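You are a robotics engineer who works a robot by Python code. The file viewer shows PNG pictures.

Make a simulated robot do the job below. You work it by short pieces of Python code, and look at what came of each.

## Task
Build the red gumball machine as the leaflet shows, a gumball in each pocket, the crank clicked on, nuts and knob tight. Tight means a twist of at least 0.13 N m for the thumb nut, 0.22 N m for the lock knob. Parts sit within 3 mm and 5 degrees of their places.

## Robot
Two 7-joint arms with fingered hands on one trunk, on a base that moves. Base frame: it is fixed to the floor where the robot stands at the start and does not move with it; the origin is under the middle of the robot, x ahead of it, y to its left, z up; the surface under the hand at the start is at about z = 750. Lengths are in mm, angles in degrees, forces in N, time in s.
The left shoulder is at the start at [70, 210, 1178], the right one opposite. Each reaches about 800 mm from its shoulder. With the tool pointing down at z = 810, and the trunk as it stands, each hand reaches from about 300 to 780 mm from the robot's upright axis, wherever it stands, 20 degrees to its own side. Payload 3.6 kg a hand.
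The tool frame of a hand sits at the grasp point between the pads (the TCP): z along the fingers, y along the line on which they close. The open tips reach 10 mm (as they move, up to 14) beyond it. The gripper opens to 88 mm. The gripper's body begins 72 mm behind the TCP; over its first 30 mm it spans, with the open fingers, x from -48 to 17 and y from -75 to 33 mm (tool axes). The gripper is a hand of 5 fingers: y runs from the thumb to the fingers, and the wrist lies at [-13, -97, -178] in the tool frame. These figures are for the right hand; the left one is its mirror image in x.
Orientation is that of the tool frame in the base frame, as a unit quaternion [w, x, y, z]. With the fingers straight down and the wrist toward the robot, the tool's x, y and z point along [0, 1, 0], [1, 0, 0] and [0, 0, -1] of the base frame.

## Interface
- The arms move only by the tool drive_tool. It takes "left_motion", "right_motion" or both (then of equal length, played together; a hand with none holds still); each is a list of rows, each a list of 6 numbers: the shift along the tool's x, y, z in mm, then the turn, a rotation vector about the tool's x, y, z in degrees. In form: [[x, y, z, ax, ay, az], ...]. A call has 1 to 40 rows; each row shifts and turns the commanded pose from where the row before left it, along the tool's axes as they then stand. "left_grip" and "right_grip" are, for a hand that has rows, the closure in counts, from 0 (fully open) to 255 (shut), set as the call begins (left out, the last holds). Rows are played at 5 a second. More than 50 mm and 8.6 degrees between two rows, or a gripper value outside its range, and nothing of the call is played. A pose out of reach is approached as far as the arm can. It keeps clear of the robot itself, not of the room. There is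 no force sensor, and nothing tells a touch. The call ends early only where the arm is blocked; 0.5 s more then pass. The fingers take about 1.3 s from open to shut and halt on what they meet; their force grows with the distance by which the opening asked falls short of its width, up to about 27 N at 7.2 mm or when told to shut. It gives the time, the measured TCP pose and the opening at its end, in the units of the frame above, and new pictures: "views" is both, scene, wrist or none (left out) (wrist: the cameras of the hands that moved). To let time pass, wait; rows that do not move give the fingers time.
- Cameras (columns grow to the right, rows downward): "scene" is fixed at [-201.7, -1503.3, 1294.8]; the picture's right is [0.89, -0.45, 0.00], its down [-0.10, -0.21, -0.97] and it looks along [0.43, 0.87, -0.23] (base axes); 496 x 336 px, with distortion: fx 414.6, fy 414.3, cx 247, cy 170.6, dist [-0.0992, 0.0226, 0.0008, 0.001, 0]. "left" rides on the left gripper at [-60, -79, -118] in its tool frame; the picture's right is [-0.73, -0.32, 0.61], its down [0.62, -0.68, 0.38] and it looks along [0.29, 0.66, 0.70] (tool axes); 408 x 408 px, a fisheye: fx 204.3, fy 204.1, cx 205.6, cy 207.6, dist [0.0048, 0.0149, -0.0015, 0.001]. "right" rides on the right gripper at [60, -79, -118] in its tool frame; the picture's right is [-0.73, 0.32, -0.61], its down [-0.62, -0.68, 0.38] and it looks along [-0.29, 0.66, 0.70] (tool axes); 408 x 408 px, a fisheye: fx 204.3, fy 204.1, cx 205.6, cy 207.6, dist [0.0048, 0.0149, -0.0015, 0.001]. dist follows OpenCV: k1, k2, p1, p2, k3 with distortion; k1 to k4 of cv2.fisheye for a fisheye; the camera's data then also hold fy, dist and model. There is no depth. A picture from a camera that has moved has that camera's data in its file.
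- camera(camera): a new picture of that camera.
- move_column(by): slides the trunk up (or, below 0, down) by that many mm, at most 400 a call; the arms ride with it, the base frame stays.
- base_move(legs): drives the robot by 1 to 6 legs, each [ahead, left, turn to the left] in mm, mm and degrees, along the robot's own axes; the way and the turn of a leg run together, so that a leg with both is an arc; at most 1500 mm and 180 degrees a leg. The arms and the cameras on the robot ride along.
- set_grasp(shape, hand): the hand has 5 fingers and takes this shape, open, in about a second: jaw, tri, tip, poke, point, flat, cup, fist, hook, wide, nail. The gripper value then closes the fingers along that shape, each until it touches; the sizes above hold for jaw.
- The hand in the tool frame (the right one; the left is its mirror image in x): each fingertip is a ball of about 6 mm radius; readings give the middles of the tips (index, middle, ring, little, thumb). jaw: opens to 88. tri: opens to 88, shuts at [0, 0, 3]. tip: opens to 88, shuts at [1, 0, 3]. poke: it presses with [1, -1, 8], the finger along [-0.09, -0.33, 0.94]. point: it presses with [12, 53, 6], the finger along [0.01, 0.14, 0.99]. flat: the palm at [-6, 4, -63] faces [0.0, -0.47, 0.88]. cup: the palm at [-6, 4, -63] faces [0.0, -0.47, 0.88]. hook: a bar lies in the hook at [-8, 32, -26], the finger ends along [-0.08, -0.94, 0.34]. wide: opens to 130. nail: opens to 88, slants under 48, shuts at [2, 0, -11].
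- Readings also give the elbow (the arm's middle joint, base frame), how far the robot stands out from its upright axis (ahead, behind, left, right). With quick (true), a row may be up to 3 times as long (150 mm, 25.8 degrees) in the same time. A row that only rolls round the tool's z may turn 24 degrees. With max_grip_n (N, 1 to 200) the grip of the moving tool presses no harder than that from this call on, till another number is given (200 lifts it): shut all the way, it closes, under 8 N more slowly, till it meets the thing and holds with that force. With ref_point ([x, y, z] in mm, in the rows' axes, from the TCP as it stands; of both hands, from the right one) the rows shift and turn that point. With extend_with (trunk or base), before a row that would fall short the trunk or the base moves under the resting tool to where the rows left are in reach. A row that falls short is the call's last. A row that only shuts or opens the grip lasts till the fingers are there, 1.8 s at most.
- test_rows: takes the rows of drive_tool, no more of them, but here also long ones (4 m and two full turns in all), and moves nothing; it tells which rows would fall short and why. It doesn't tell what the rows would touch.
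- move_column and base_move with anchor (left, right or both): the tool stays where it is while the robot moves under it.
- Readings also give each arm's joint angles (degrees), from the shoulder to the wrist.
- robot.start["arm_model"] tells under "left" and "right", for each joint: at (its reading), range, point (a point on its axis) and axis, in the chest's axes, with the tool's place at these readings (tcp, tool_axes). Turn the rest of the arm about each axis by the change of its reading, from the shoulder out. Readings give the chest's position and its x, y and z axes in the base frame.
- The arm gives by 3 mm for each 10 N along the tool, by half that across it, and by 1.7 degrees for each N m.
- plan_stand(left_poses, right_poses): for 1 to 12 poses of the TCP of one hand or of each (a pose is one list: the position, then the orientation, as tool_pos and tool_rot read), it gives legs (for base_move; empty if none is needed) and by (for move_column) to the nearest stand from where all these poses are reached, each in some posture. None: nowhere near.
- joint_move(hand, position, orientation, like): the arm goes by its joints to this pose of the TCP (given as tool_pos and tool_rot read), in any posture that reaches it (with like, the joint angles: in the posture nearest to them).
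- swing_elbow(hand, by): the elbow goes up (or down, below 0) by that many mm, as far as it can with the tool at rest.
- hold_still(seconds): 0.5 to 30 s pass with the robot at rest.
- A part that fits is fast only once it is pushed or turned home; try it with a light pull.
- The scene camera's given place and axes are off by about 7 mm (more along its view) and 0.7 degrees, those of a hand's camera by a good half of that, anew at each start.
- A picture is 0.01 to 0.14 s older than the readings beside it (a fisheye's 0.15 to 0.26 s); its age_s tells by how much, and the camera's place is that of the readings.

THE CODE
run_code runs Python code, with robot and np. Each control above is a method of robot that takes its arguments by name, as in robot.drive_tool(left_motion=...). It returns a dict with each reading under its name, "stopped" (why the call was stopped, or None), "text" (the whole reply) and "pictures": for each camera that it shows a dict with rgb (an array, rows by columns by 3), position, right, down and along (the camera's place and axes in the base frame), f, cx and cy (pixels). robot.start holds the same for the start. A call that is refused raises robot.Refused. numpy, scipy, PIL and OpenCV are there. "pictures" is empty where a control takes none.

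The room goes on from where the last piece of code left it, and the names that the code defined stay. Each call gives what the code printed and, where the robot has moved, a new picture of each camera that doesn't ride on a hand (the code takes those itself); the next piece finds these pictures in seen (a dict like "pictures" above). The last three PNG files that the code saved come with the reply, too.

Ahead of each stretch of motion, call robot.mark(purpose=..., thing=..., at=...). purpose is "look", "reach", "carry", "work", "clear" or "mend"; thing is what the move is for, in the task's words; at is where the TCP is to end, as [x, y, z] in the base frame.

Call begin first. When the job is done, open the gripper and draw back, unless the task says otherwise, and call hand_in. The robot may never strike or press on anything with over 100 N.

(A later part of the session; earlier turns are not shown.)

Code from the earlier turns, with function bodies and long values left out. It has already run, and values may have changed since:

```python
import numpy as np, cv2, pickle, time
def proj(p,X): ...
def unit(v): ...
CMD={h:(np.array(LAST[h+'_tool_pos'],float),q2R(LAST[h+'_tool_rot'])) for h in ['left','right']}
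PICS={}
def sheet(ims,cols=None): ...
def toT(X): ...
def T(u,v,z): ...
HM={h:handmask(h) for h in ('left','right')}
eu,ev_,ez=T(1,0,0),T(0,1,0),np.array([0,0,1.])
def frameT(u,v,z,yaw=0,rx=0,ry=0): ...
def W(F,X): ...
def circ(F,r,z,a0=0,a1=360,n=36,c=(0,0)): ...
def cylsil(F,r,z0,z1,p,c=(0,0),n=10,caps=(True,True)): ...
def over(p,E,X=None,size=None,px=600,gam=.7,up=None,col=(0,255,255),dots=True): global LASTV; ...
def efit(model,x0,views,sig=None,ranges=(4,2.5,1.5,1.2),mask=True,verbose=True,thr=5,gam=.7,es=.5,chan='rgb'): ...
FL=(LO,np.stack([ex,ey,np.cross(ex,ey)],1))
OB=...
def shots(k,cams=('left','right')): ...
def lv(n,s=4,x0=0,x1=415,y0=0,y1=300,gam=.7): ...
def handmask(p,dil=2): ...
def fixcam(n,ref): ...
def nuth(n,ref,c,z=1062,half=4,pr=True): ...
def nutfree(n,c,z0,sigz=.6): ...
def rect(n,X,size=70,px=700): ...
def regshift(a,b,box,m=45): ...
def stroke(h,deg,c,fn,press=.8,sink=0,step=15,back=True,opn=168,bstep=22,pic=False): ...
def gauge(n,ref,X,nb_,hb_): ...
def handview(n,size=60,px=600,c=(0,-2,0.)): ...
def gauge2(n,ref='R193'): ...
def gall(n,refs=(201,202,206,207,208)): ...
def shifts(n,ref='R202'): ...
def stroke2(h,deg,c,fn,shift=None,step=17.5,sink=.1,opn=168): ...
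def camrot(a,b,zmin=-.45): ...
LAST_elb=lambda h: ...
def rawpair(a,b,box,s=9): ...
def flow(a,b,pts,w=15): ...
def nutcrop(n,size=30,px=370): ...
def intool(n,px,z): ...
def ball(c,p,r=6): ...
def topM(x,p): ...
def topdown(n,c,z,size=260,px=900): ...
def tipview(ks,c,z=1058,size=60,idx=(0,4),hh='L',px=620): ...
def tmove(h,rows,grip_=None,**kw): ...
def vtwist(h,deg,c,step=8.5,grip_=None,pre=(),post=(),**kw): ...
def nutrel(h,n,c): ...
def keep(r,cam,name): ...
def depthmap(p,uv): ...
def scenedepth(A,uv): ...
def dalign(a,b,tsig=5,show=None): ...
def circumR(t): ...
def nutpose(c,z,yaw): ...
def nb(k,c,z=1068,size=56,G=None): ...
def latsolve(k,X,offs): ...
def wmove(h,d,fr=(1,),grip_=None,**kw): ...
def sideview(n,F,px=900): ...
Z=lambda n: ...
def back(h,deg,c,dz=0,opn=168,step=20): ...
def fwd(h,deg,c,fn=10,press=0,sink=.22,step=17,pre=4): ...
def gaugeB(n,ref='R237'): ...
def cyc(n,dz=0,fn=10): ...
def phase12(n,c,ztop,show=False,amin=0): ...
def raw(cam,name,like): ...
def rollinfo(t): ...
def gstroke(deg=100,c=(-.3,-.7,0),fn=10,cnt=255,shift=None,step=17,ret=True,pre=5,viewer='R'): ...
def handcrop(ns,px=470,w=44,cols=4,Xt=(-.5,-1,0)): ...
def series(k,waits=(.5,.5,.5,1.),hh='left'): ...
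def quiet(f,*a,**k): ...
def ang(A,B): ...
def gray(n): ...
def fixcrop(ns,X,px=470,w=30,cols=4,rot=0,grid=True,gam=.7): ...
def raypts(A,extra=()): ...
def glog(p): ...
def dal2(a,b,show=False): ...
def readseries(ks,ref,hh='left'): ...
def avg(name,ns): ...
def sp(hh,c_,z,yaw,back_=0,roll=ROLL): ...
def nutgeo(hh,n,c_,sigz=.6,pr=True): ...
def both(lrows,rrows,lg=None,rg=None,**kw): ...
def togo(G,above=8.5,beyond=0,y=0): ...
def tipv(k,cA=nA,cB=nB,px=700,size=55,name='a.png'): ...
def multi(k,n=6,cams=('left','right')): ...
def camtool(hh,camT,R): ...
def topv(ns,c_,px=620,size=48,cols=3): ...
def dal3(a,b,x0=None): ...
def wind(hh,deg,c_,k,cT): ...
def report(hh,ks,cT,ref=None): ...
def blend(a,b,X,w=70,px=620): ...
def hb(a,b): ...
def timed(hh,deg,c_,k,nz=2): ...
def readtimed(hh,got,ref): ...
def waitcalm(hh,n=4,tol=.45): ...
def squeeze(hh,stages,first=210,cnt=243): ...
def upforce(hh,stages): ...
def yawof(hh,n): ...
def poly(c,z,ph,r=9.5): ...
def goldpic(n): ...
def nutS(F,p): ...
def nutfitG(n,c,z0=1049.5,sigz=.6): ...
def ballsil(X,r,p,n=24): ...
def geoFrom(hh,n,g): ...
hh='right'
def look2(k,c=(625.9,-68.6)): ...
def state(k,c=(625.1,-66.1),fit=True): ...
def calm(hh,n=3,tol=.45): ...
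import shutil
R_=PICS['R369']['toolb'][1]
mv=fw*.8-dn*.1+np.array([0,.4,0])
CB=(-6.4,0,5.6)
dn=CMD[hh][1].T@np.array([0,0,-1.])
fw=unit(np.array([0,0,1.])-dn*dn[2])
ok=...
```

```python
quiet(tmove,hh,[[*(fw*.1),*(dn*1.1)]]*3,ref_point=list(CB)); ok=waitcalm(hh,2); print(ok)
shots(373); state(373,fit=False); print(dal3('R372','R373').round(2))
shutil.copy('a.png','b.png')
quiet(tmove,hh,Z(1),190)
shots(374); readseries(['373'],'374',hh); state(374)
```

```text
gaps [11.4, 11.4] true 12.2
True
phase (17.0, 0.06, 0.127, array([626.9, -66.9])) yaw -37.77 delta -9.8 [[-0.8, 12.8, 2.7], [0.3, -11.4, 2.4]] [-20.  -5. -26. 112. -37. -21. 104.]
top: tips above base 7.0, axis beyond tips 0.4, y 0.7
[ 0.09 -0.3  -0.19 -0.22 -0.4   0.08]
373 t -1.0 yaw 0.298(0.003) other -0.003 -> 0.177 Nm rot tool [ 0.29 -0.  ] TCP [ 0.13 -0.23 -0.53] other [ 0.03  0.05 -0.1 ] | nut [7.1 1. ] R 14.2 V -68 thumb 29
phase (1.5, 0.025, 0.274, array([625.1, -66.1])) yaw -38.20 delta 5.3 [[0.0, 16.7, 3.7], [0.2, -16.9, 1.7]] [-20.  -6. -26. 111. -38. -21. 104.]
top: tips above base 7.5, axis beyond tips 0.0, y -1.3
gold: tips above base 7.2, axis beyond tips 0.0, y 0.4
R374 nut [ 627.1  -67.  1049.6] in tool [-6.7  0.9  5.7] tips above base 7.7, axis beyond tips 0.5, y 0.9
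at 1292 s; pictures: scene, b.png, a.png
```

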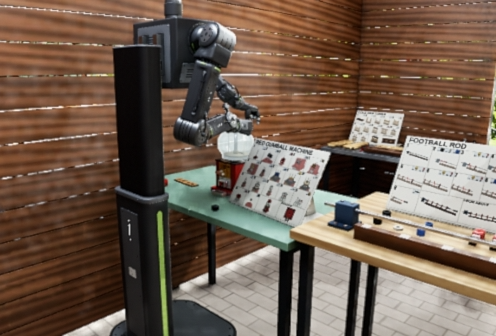

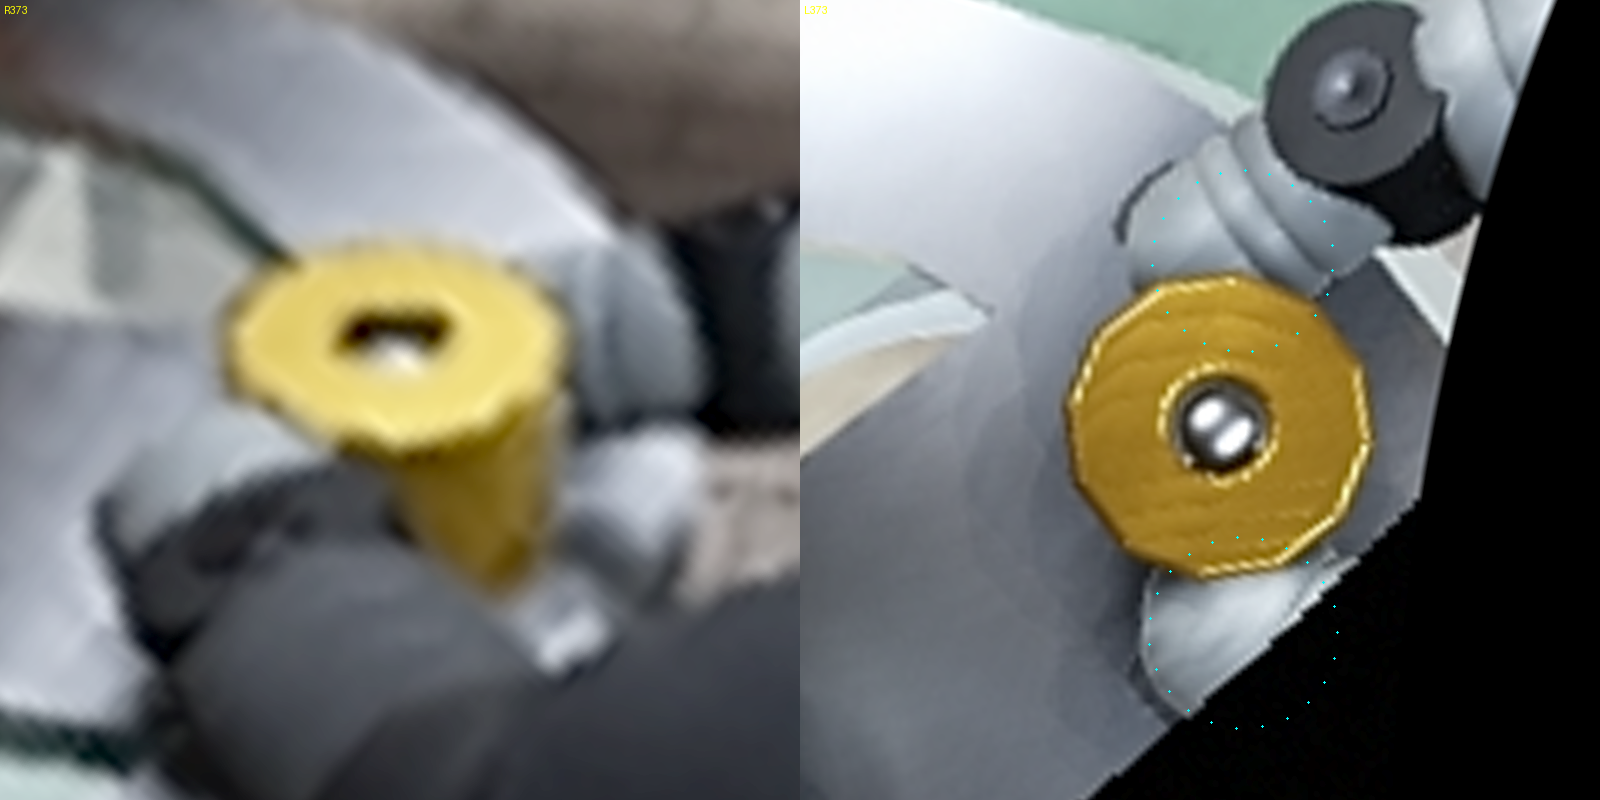

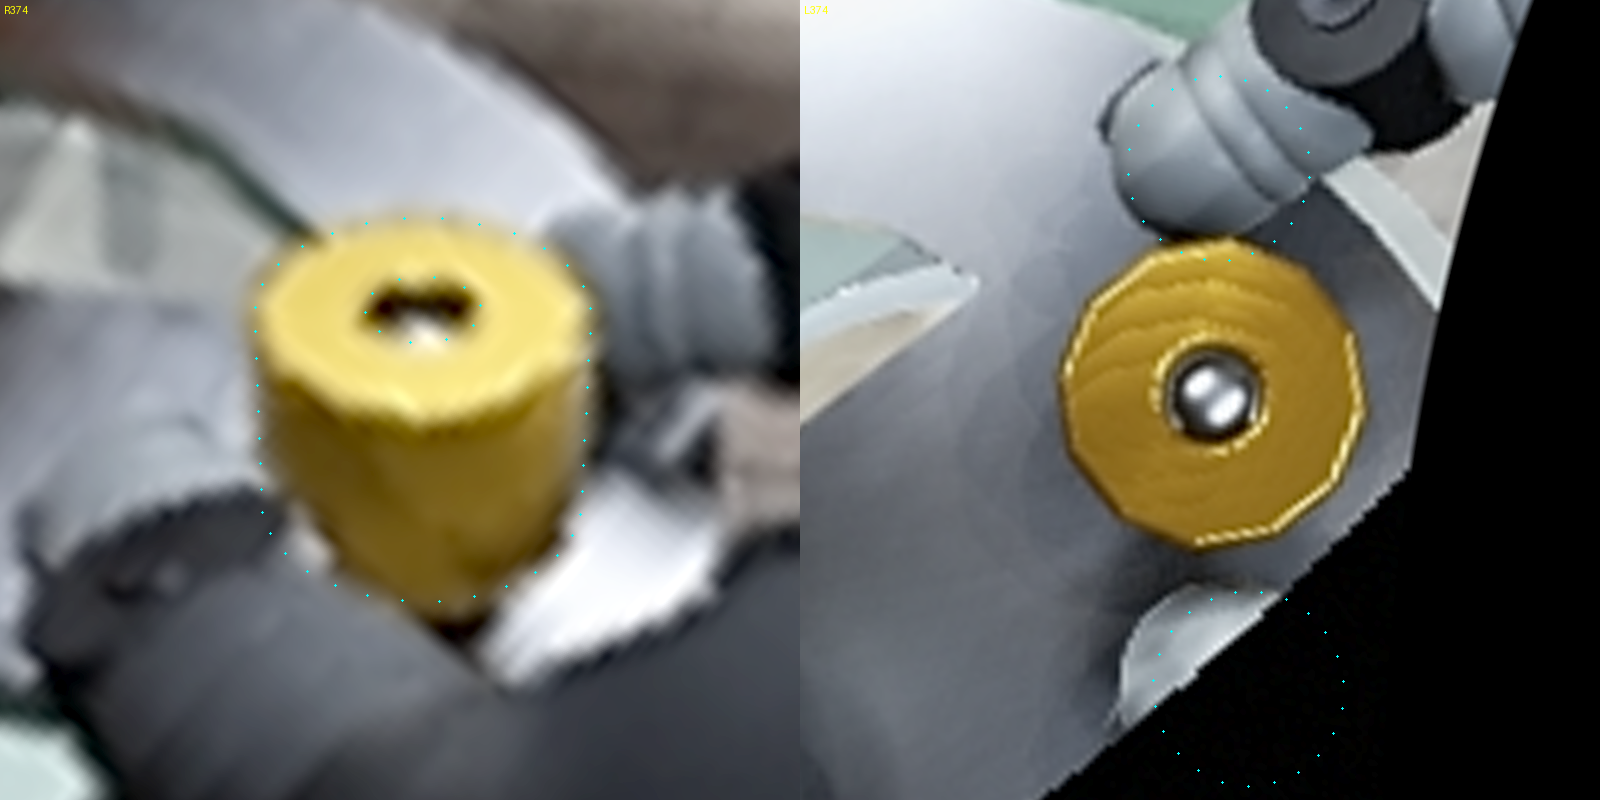

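```python
print(phase12('L374',(627.8,-67.3),1062.8),phase12('L373',(627.8,-67.3),1062.8))
def seenby(X,n=12,maxang=75):
    o=[]
    for k,p in PICS.items():
        if k.endswith('g') or p['cam']=='scene': continue
        d=X-p['position']; D=np.linalg.norm(d); a=np.degrees(np.arccos(d@p['along']/D))
        if a>maxang: continue
        uv=proj(p,X[None])[0]
        if uv.min()<8 or uv.max()>400: continue
        if HM[p['cam']][int(uv[1]),int(uv[0])]: continue
        o.append((round(D),k,round(np.degrees(np.arcsin(-d[2]/D)))))
    return sorted(o)[:n]
print(seenby(T(422.7,348,775),25)); print(seenby(T(380,-157,765),25))
```

```text
(14.6, 0.13, 0.057, array([627.9, -66.9])) (15.3, 0.128, 0.07, array([627.8, -66.8]))
[(251, 'L147', 25), (268, 'L142', 26), (272, 'L22', 67), (272, 'L23', 67), (272, 'L24', 67), (273, 'L144', 27), (273, 'L145', 27), (350, 'L77', 79), (381, 'L2', 79), (383, 'L1', 87), (387, 'L175', 69), (393, 'L0', 76), (396, 'L3', 71), (459, 'R47', 11), (459, 'R57', 2), (459, 'R58', 2), (459, 'R59', 2), (460, 'R48', 11), (460, 'R56', 2), (460, 'R60', 2), (460, 'R62', 2), (460, 'R63', 2), (461, 'R55', 4), (461, 'R61', 2), (461, 'R64', 2)]
[(188, 'R85', 48), (188, 'R86', 48), (211, 'R84', 54), (222, 'L39', 4), (222, 'L40', 4), (224, 'R87', 56), (268, 'R26', 75), (268, 'R27', 75), (268, 'R28', 75), (268, 'R29', 75), (268, 'R30', 75), (269, 'R25', 75), (273, 'R67', 20), (354, 'L111', 45), (379, 'R1', 75), (401, 'L100', 39), (403, 'L29', 24), (407, 'R169', 64), (407, 'R170', 64), (407, 'R77', 46), (409, 'L28', 26), (412, 'L99', 40), (413, 'R168', 65), (419, 'R167', 65), (419, 'R2', 74)]
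at 1292 s; pictures: none, as the robot has not moved
```

```python
XL=T(422.7,348,775); XK=T(380,-157,765)
sheet([over(n,[],X=XL,px=600,size=190,gam=.7,up=ez if n not in('L22','L77') else eu) for n in ('L147','L142','L22','L77','R57','R374')],3).save('a.png')
sheet([over(n,[],X=XK,px=600,size=70,gam=.5,up=ez if n not in('R26',) else eu) for n in ('R85','R84','L39','R26','R67','R87')],3).save('b.png')
XLf=W(FL,[330,240,0]); print(toT(XLf)); print(seenby(XLf,15))
XLf=W(FL,[80,240,0]); print(toT(XLf)); print(seenby(XLf,15))
```

```text
[ 474.273 -441.525  806.72 ]
[(198, 'lf2', 64), (224, 'lf1', 53), (318, 'R25', 43), (318, 'R26', 43), (319, 'R27', 43), (319, 'R28', 43), (319, 'R29', 43), (319, 'R30', 43), (425, 'R3', 58), (427, 'R1', 49), (459, 'R2', 52), (492, 'L108', 19), (497, 'L107', 20), (507, 'L38', -2), (508, 'L37', 5)]
[ 504.612 -193.392  803.666]
[(208, 'lf0', 64), (250, 'R26', 62), (250, 'R28', 62), (251, 'R27', 62), (251, 'R29', 62), (251, 'R30', 62), (252, 'R25', 61), (252, 'R67', 12), (271, 'L38', -3), (272, 'L39', -5), (272, 'L40', -5), (273, 'L37', 11), (274, 'L108', 36), (275, 'L36', 13), (281, 'L35', 16)]
at 1292 s; pictures: a.png, b.png
```

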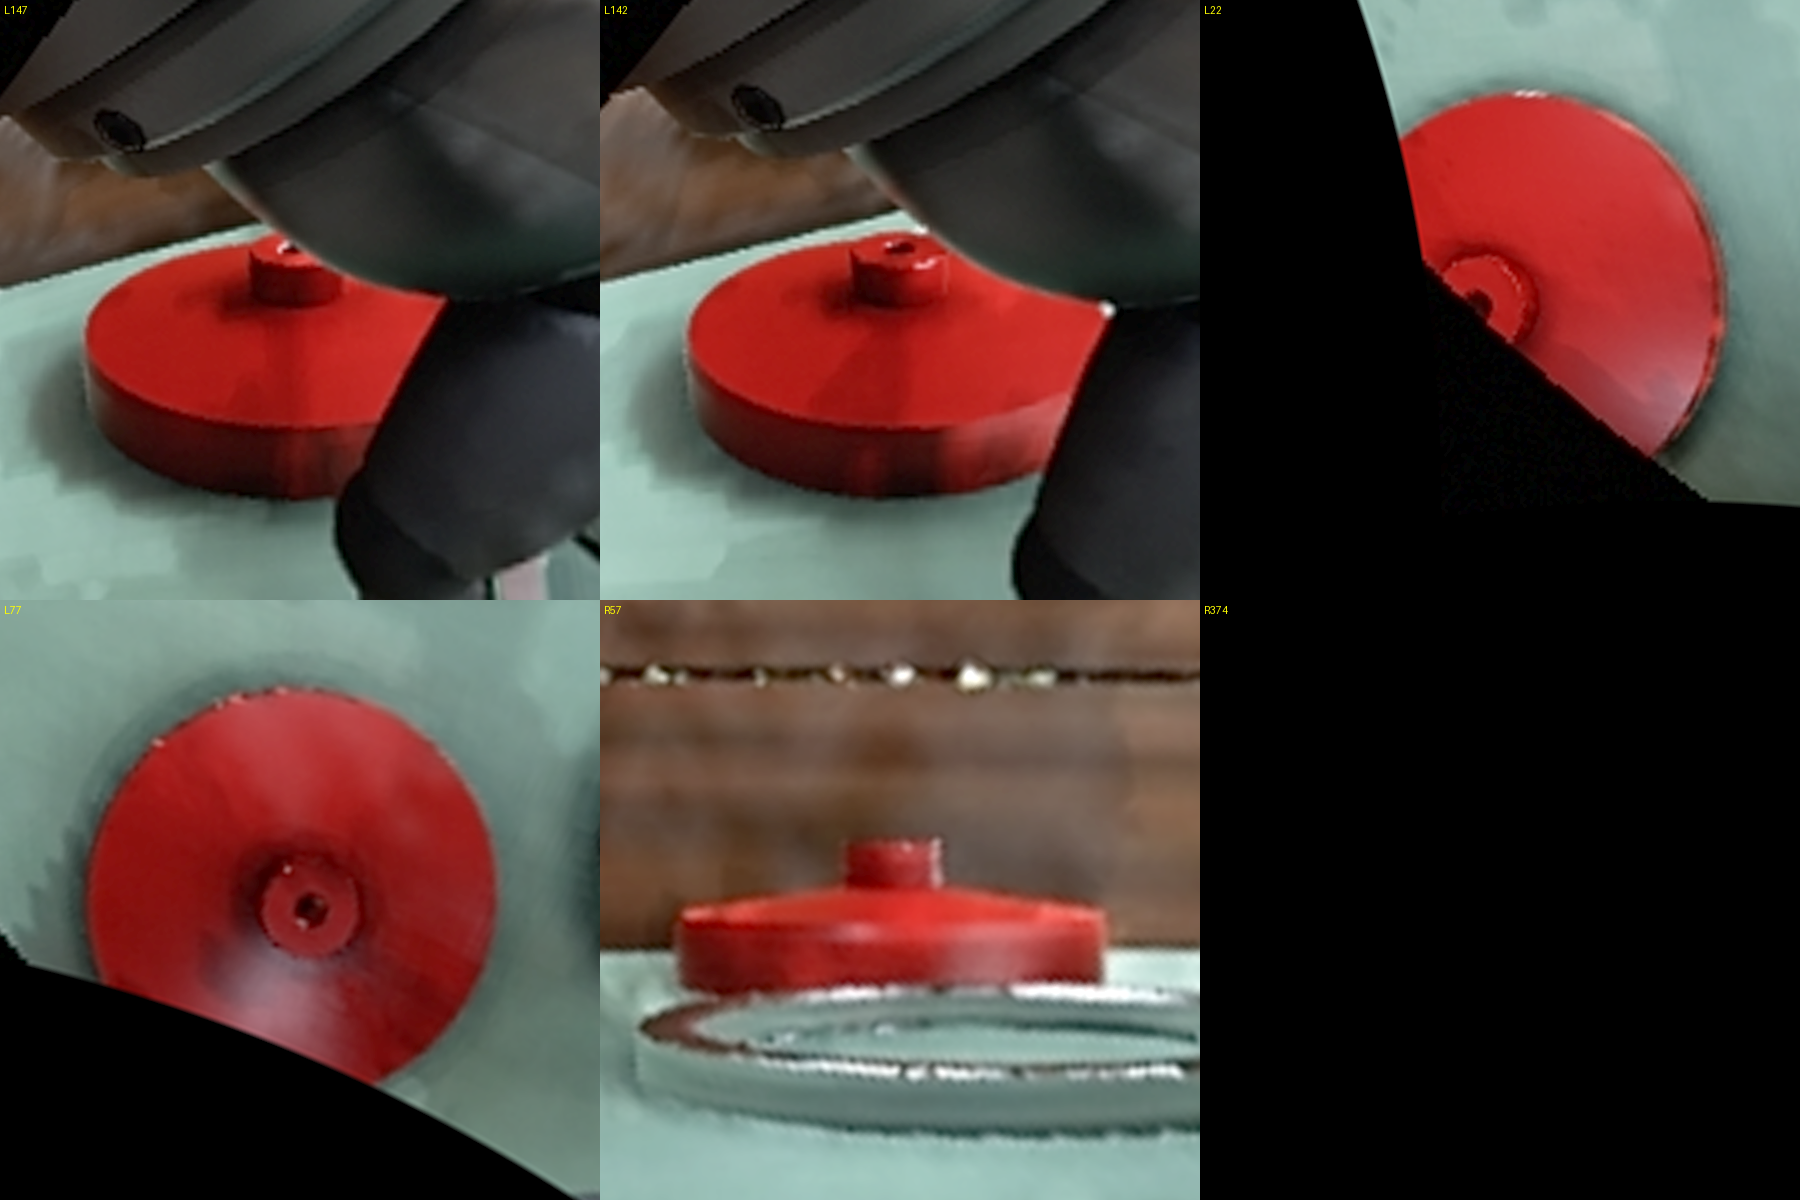

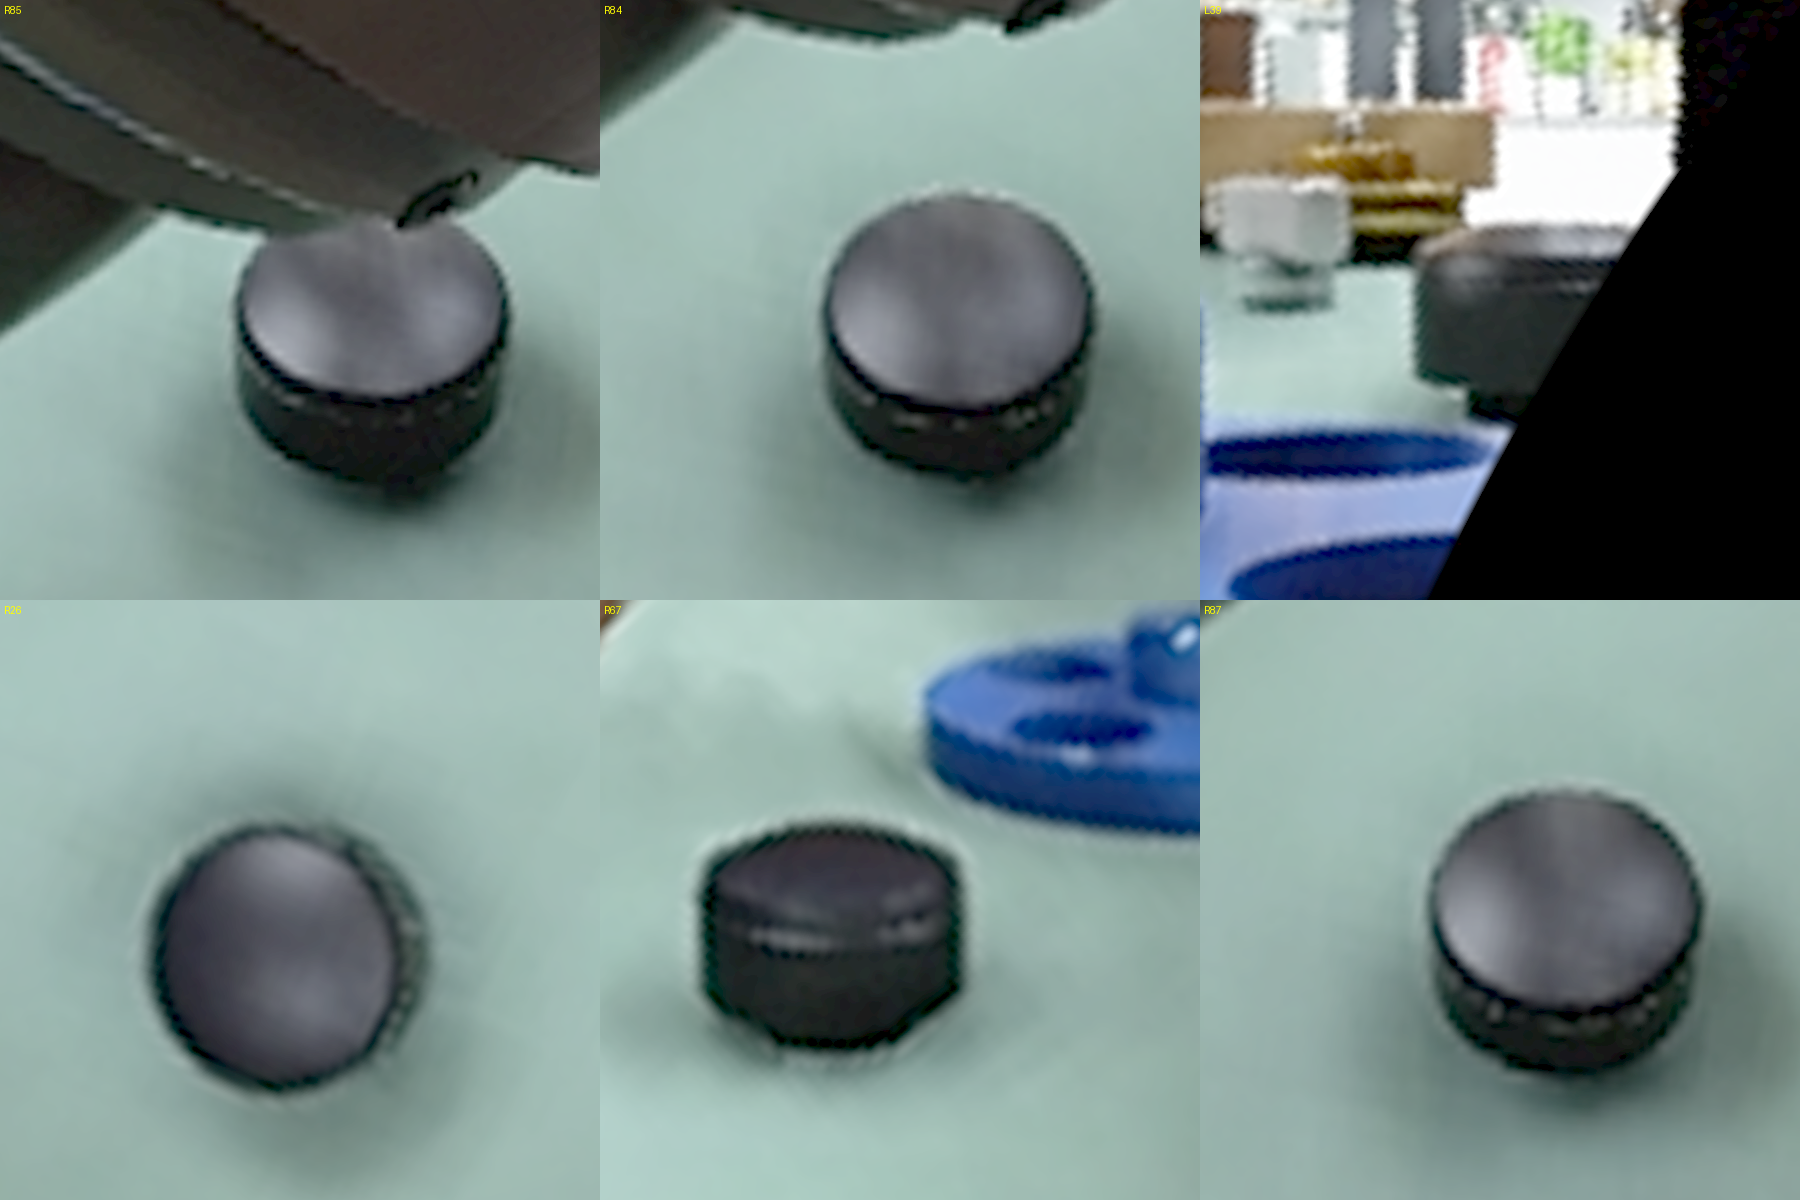

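```python
sheet([lv('lf2',s=4.4,x0=0,x1=415,y0=180,y1=300),lv('lf1',s=4.4,x0=0,x1=415,y0=180,y1=300),lv('lf0',s=4.4,x0=0,x1=415,y0=180,y1=300)],1).save('a.png')
def lidM(F,p,d):
    R0,h0,rh,h1,h2,rb=d
    return cylsil(F,R0,0,h0,p,n=4,caps=(True,False))+[circ(F,R0,h0,n=48)]+cylsil(F,rh,h1,h2,p,n=5,caps=(True,False))+[circ(F,rh,h2,n=20),circ(F,rb,h2,n=8)]
for n in ('L142','L147','L77','L22','R57','R374'):
    if 'mask' not in PICS[n]: PICS[n]['mask']=handmask(PICS[n])
vs=['L142','L147','L77','L22']
def M(x,p):
    i=vs.index(p['name']); return lidM(frameT(x[6+3*i],x[7+3*i],x[8+3*i]),p,x[:6])
x0=[66,22,15,30,44,4.7]+[422.7,348,751]*len(vs)
x=efit(M,x0,vs,sig=[5,5,3,5,5,1]+[4,4,1.5]*len(vs),ranges=(6,4,2.5,1.5,1.2))
sheet([over(n,M(x,PICS[n]),px=600,size=190,gam=.7) for n in vs]+[over('R57',lidM(frameT(*x[6:9]),PICS['R57'],x[:6]),px=600,size=190)],3).save('b.png')
```

```text
x [ 65.25   22.613  14.277  30.424  44.767   4.56  422.204 348.982 747.937 421.434 348.646 748.345 423.095 349.078 753.903 422.635 346.613 749.928] 
 sd [0.227 0.264 0.13  0.333 0.33  0.228 0.501 0.808 0.6   0.529 0.841 0.593 0.227 0.234 1.17  0.156 0.369 0.98 ] 
 {'L142': (88, 0.15), 'L147': (59, 0.13), 'L77': (102, 0.21), 'L22': (77, 0.31)}
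at 1292 s; pictures: a.png, b.png
```

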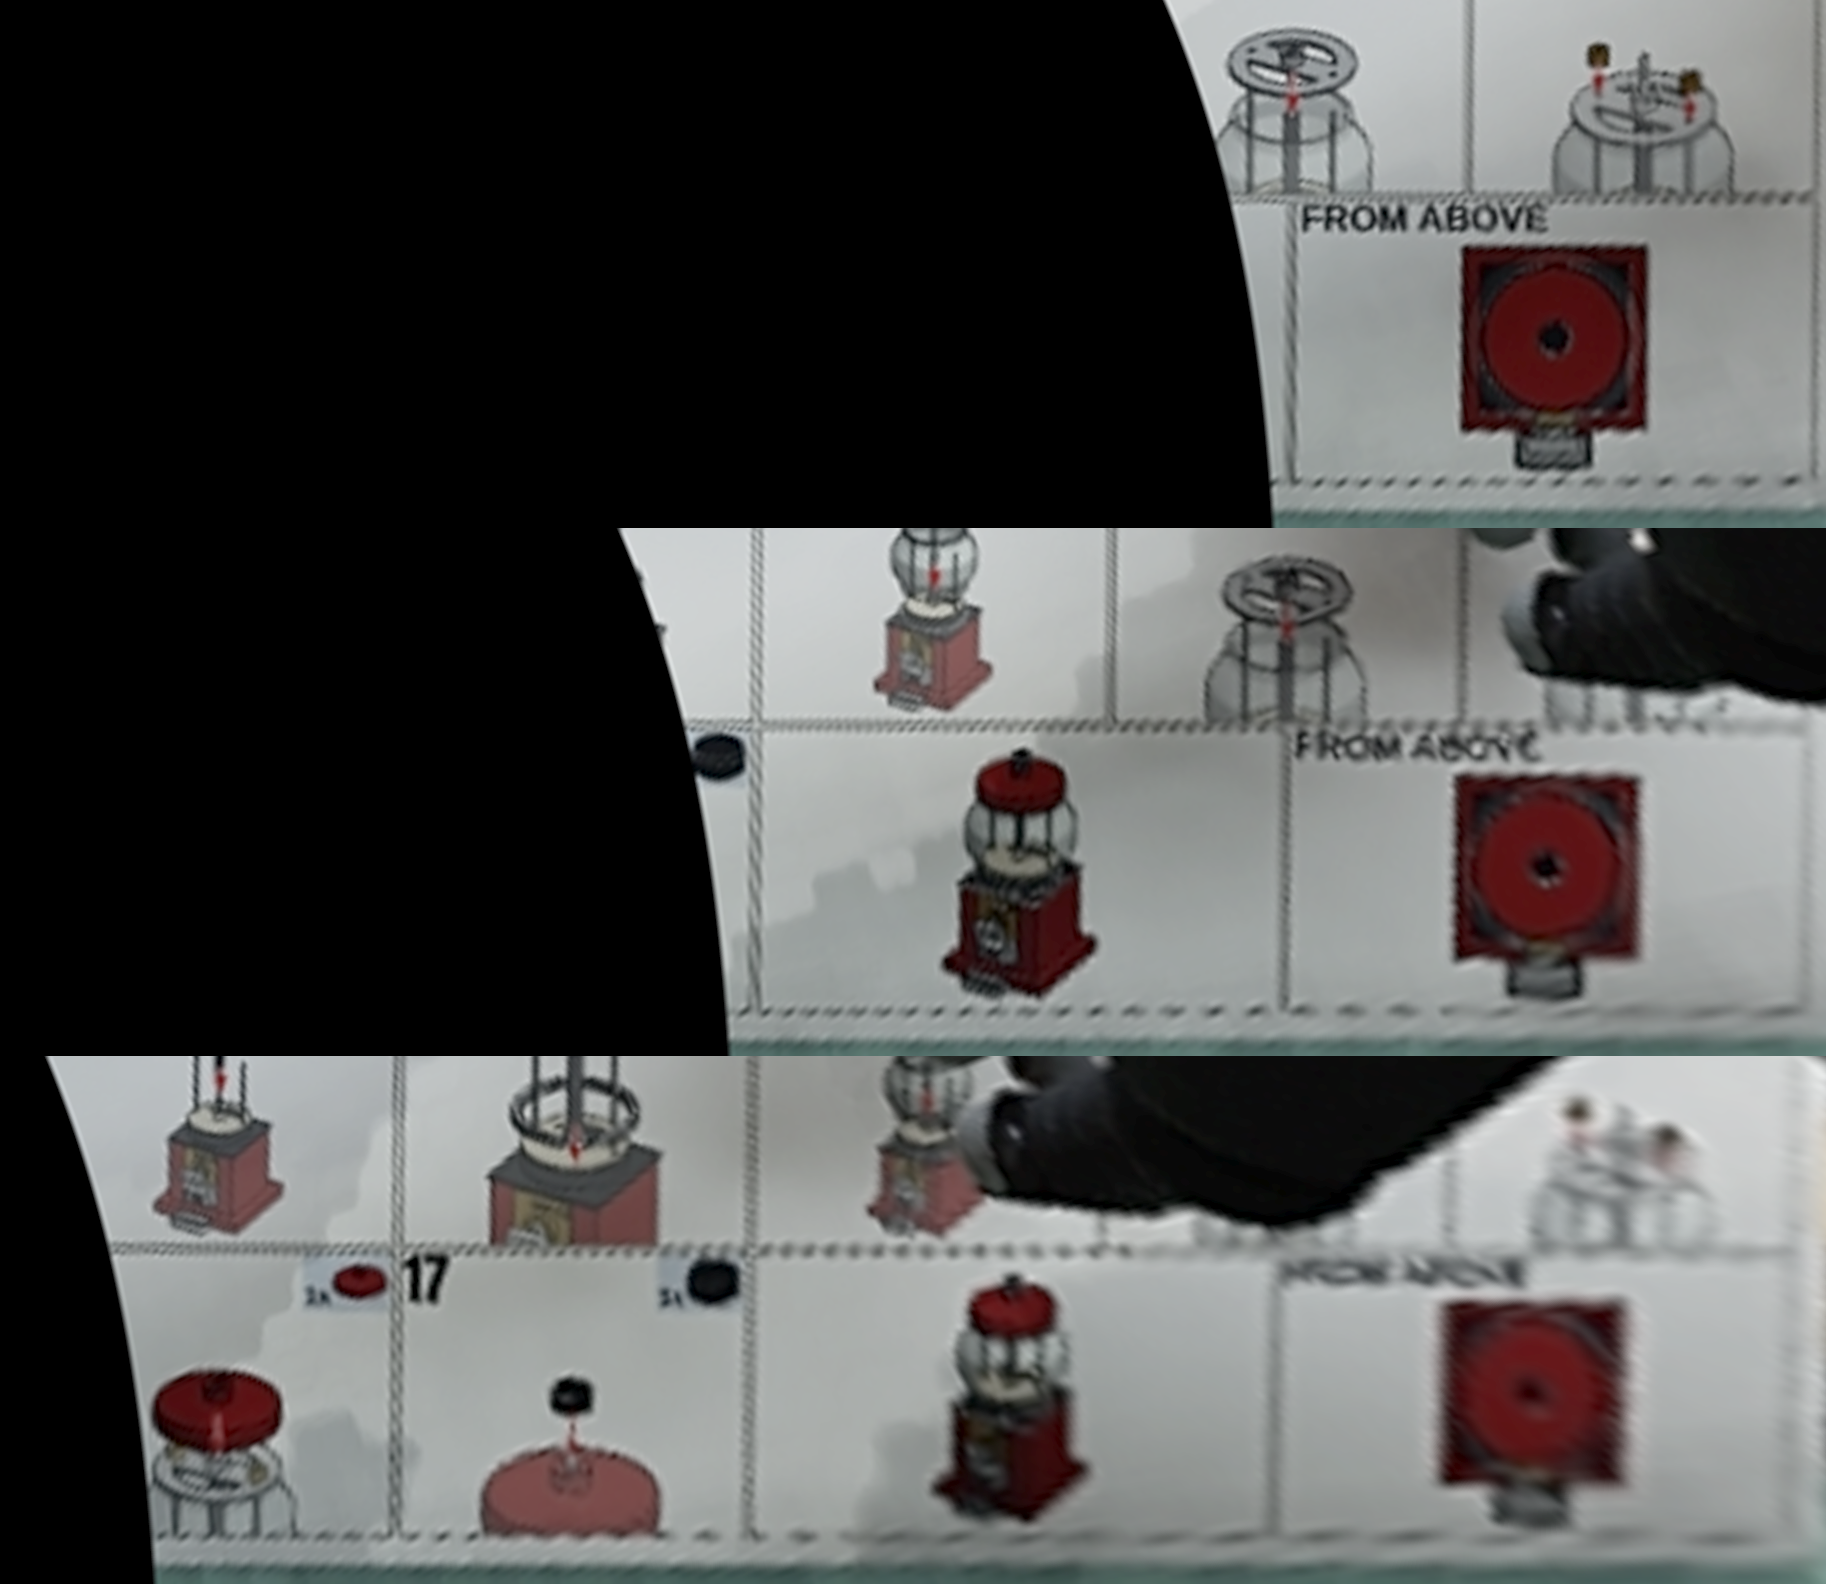

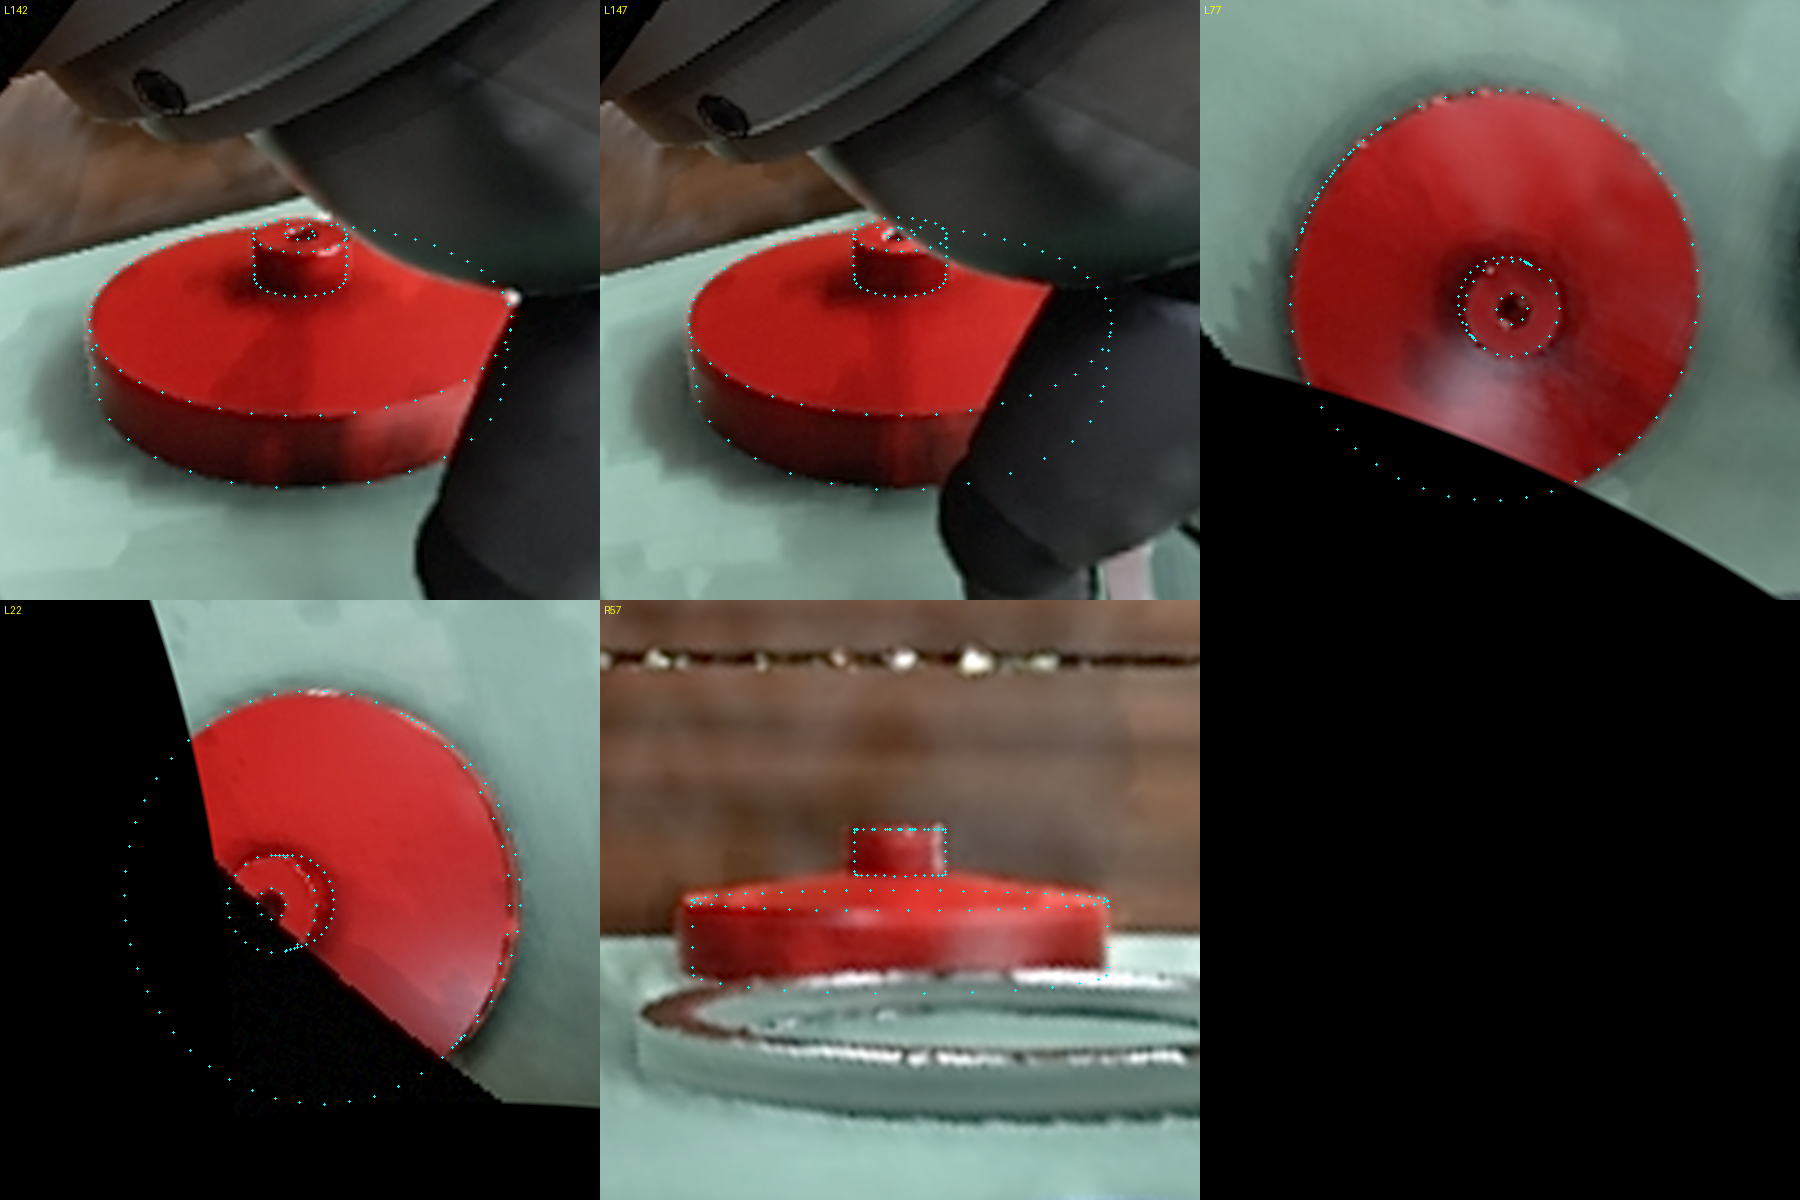

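```python
DL=x[:6].copy()
def knobM(F,p,d):
    R0,h0,h1,rc=d
    return cylsil(F,R0,h0,h1,p,n=6,caps=(True,True))
vs=['R84','R87','R26','R67','R85']
for n in vs:
    if 'mask' not in PICS[n]: PICS[n]['mask']=handmask(PICS[n])
def M(x,p):
    i=vs.index(p['name']); return knobM(frameT(x[3+3*i],x[4+3*i],x[5+3*i]),p,[x[0],5,x[1],x[2]])
x=efit(M,[15.5,19,9]+[378,-162,751]*5,vs,sig=[2,3,.1]+[5,5,1.5]*5,ranges=(7,4,2.5,1.5,1.2))
sheet([over(n,M(x,PICS[n]),px=500,size=55,gam=.5) for n in vs]+[over('L39',knobM(frameT(*x[3:6]),PICS['L39'],[x[0],5,x[1],9]),px=500,size=55,gam=.5)],3).save('b.png')
print(OB.keys() if isinstance(OB,dict) else OB)
```

```text
x [  15.487   19.153    9.     375.546 -165.539  751.689  375.042 -165.982  751.045  373.399 -155.303  751.15   372.14  -159.212  750.2    374.326 -167.267  751.997] 
 sd [0.109 0.444 0.1   0.3   0.844 1.351 0.277 0.81  1.374 0.184 0.392 1.338 0.238 2.104 0.908 0.322 0.996 1.299] 
 {'R84': (23, 0.13), 'R87': (25, 0.2), 'R26': (40, 0.11), 'R67': (40, 0.13), 'R85': (22, 0.24)}
dict_keys(['table', 'wall', 'leaf', 'strut', 'rod', 'base', 'body', 'lid', 'balls', 'knob', 'wood', 'leaf2', 'chute', 'mech', 'crank', 'deck', 'ties', 'wheel', 'spacer', 'ring', 'globe', 'ret'])
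at 1292 s; pictures: b.png
```

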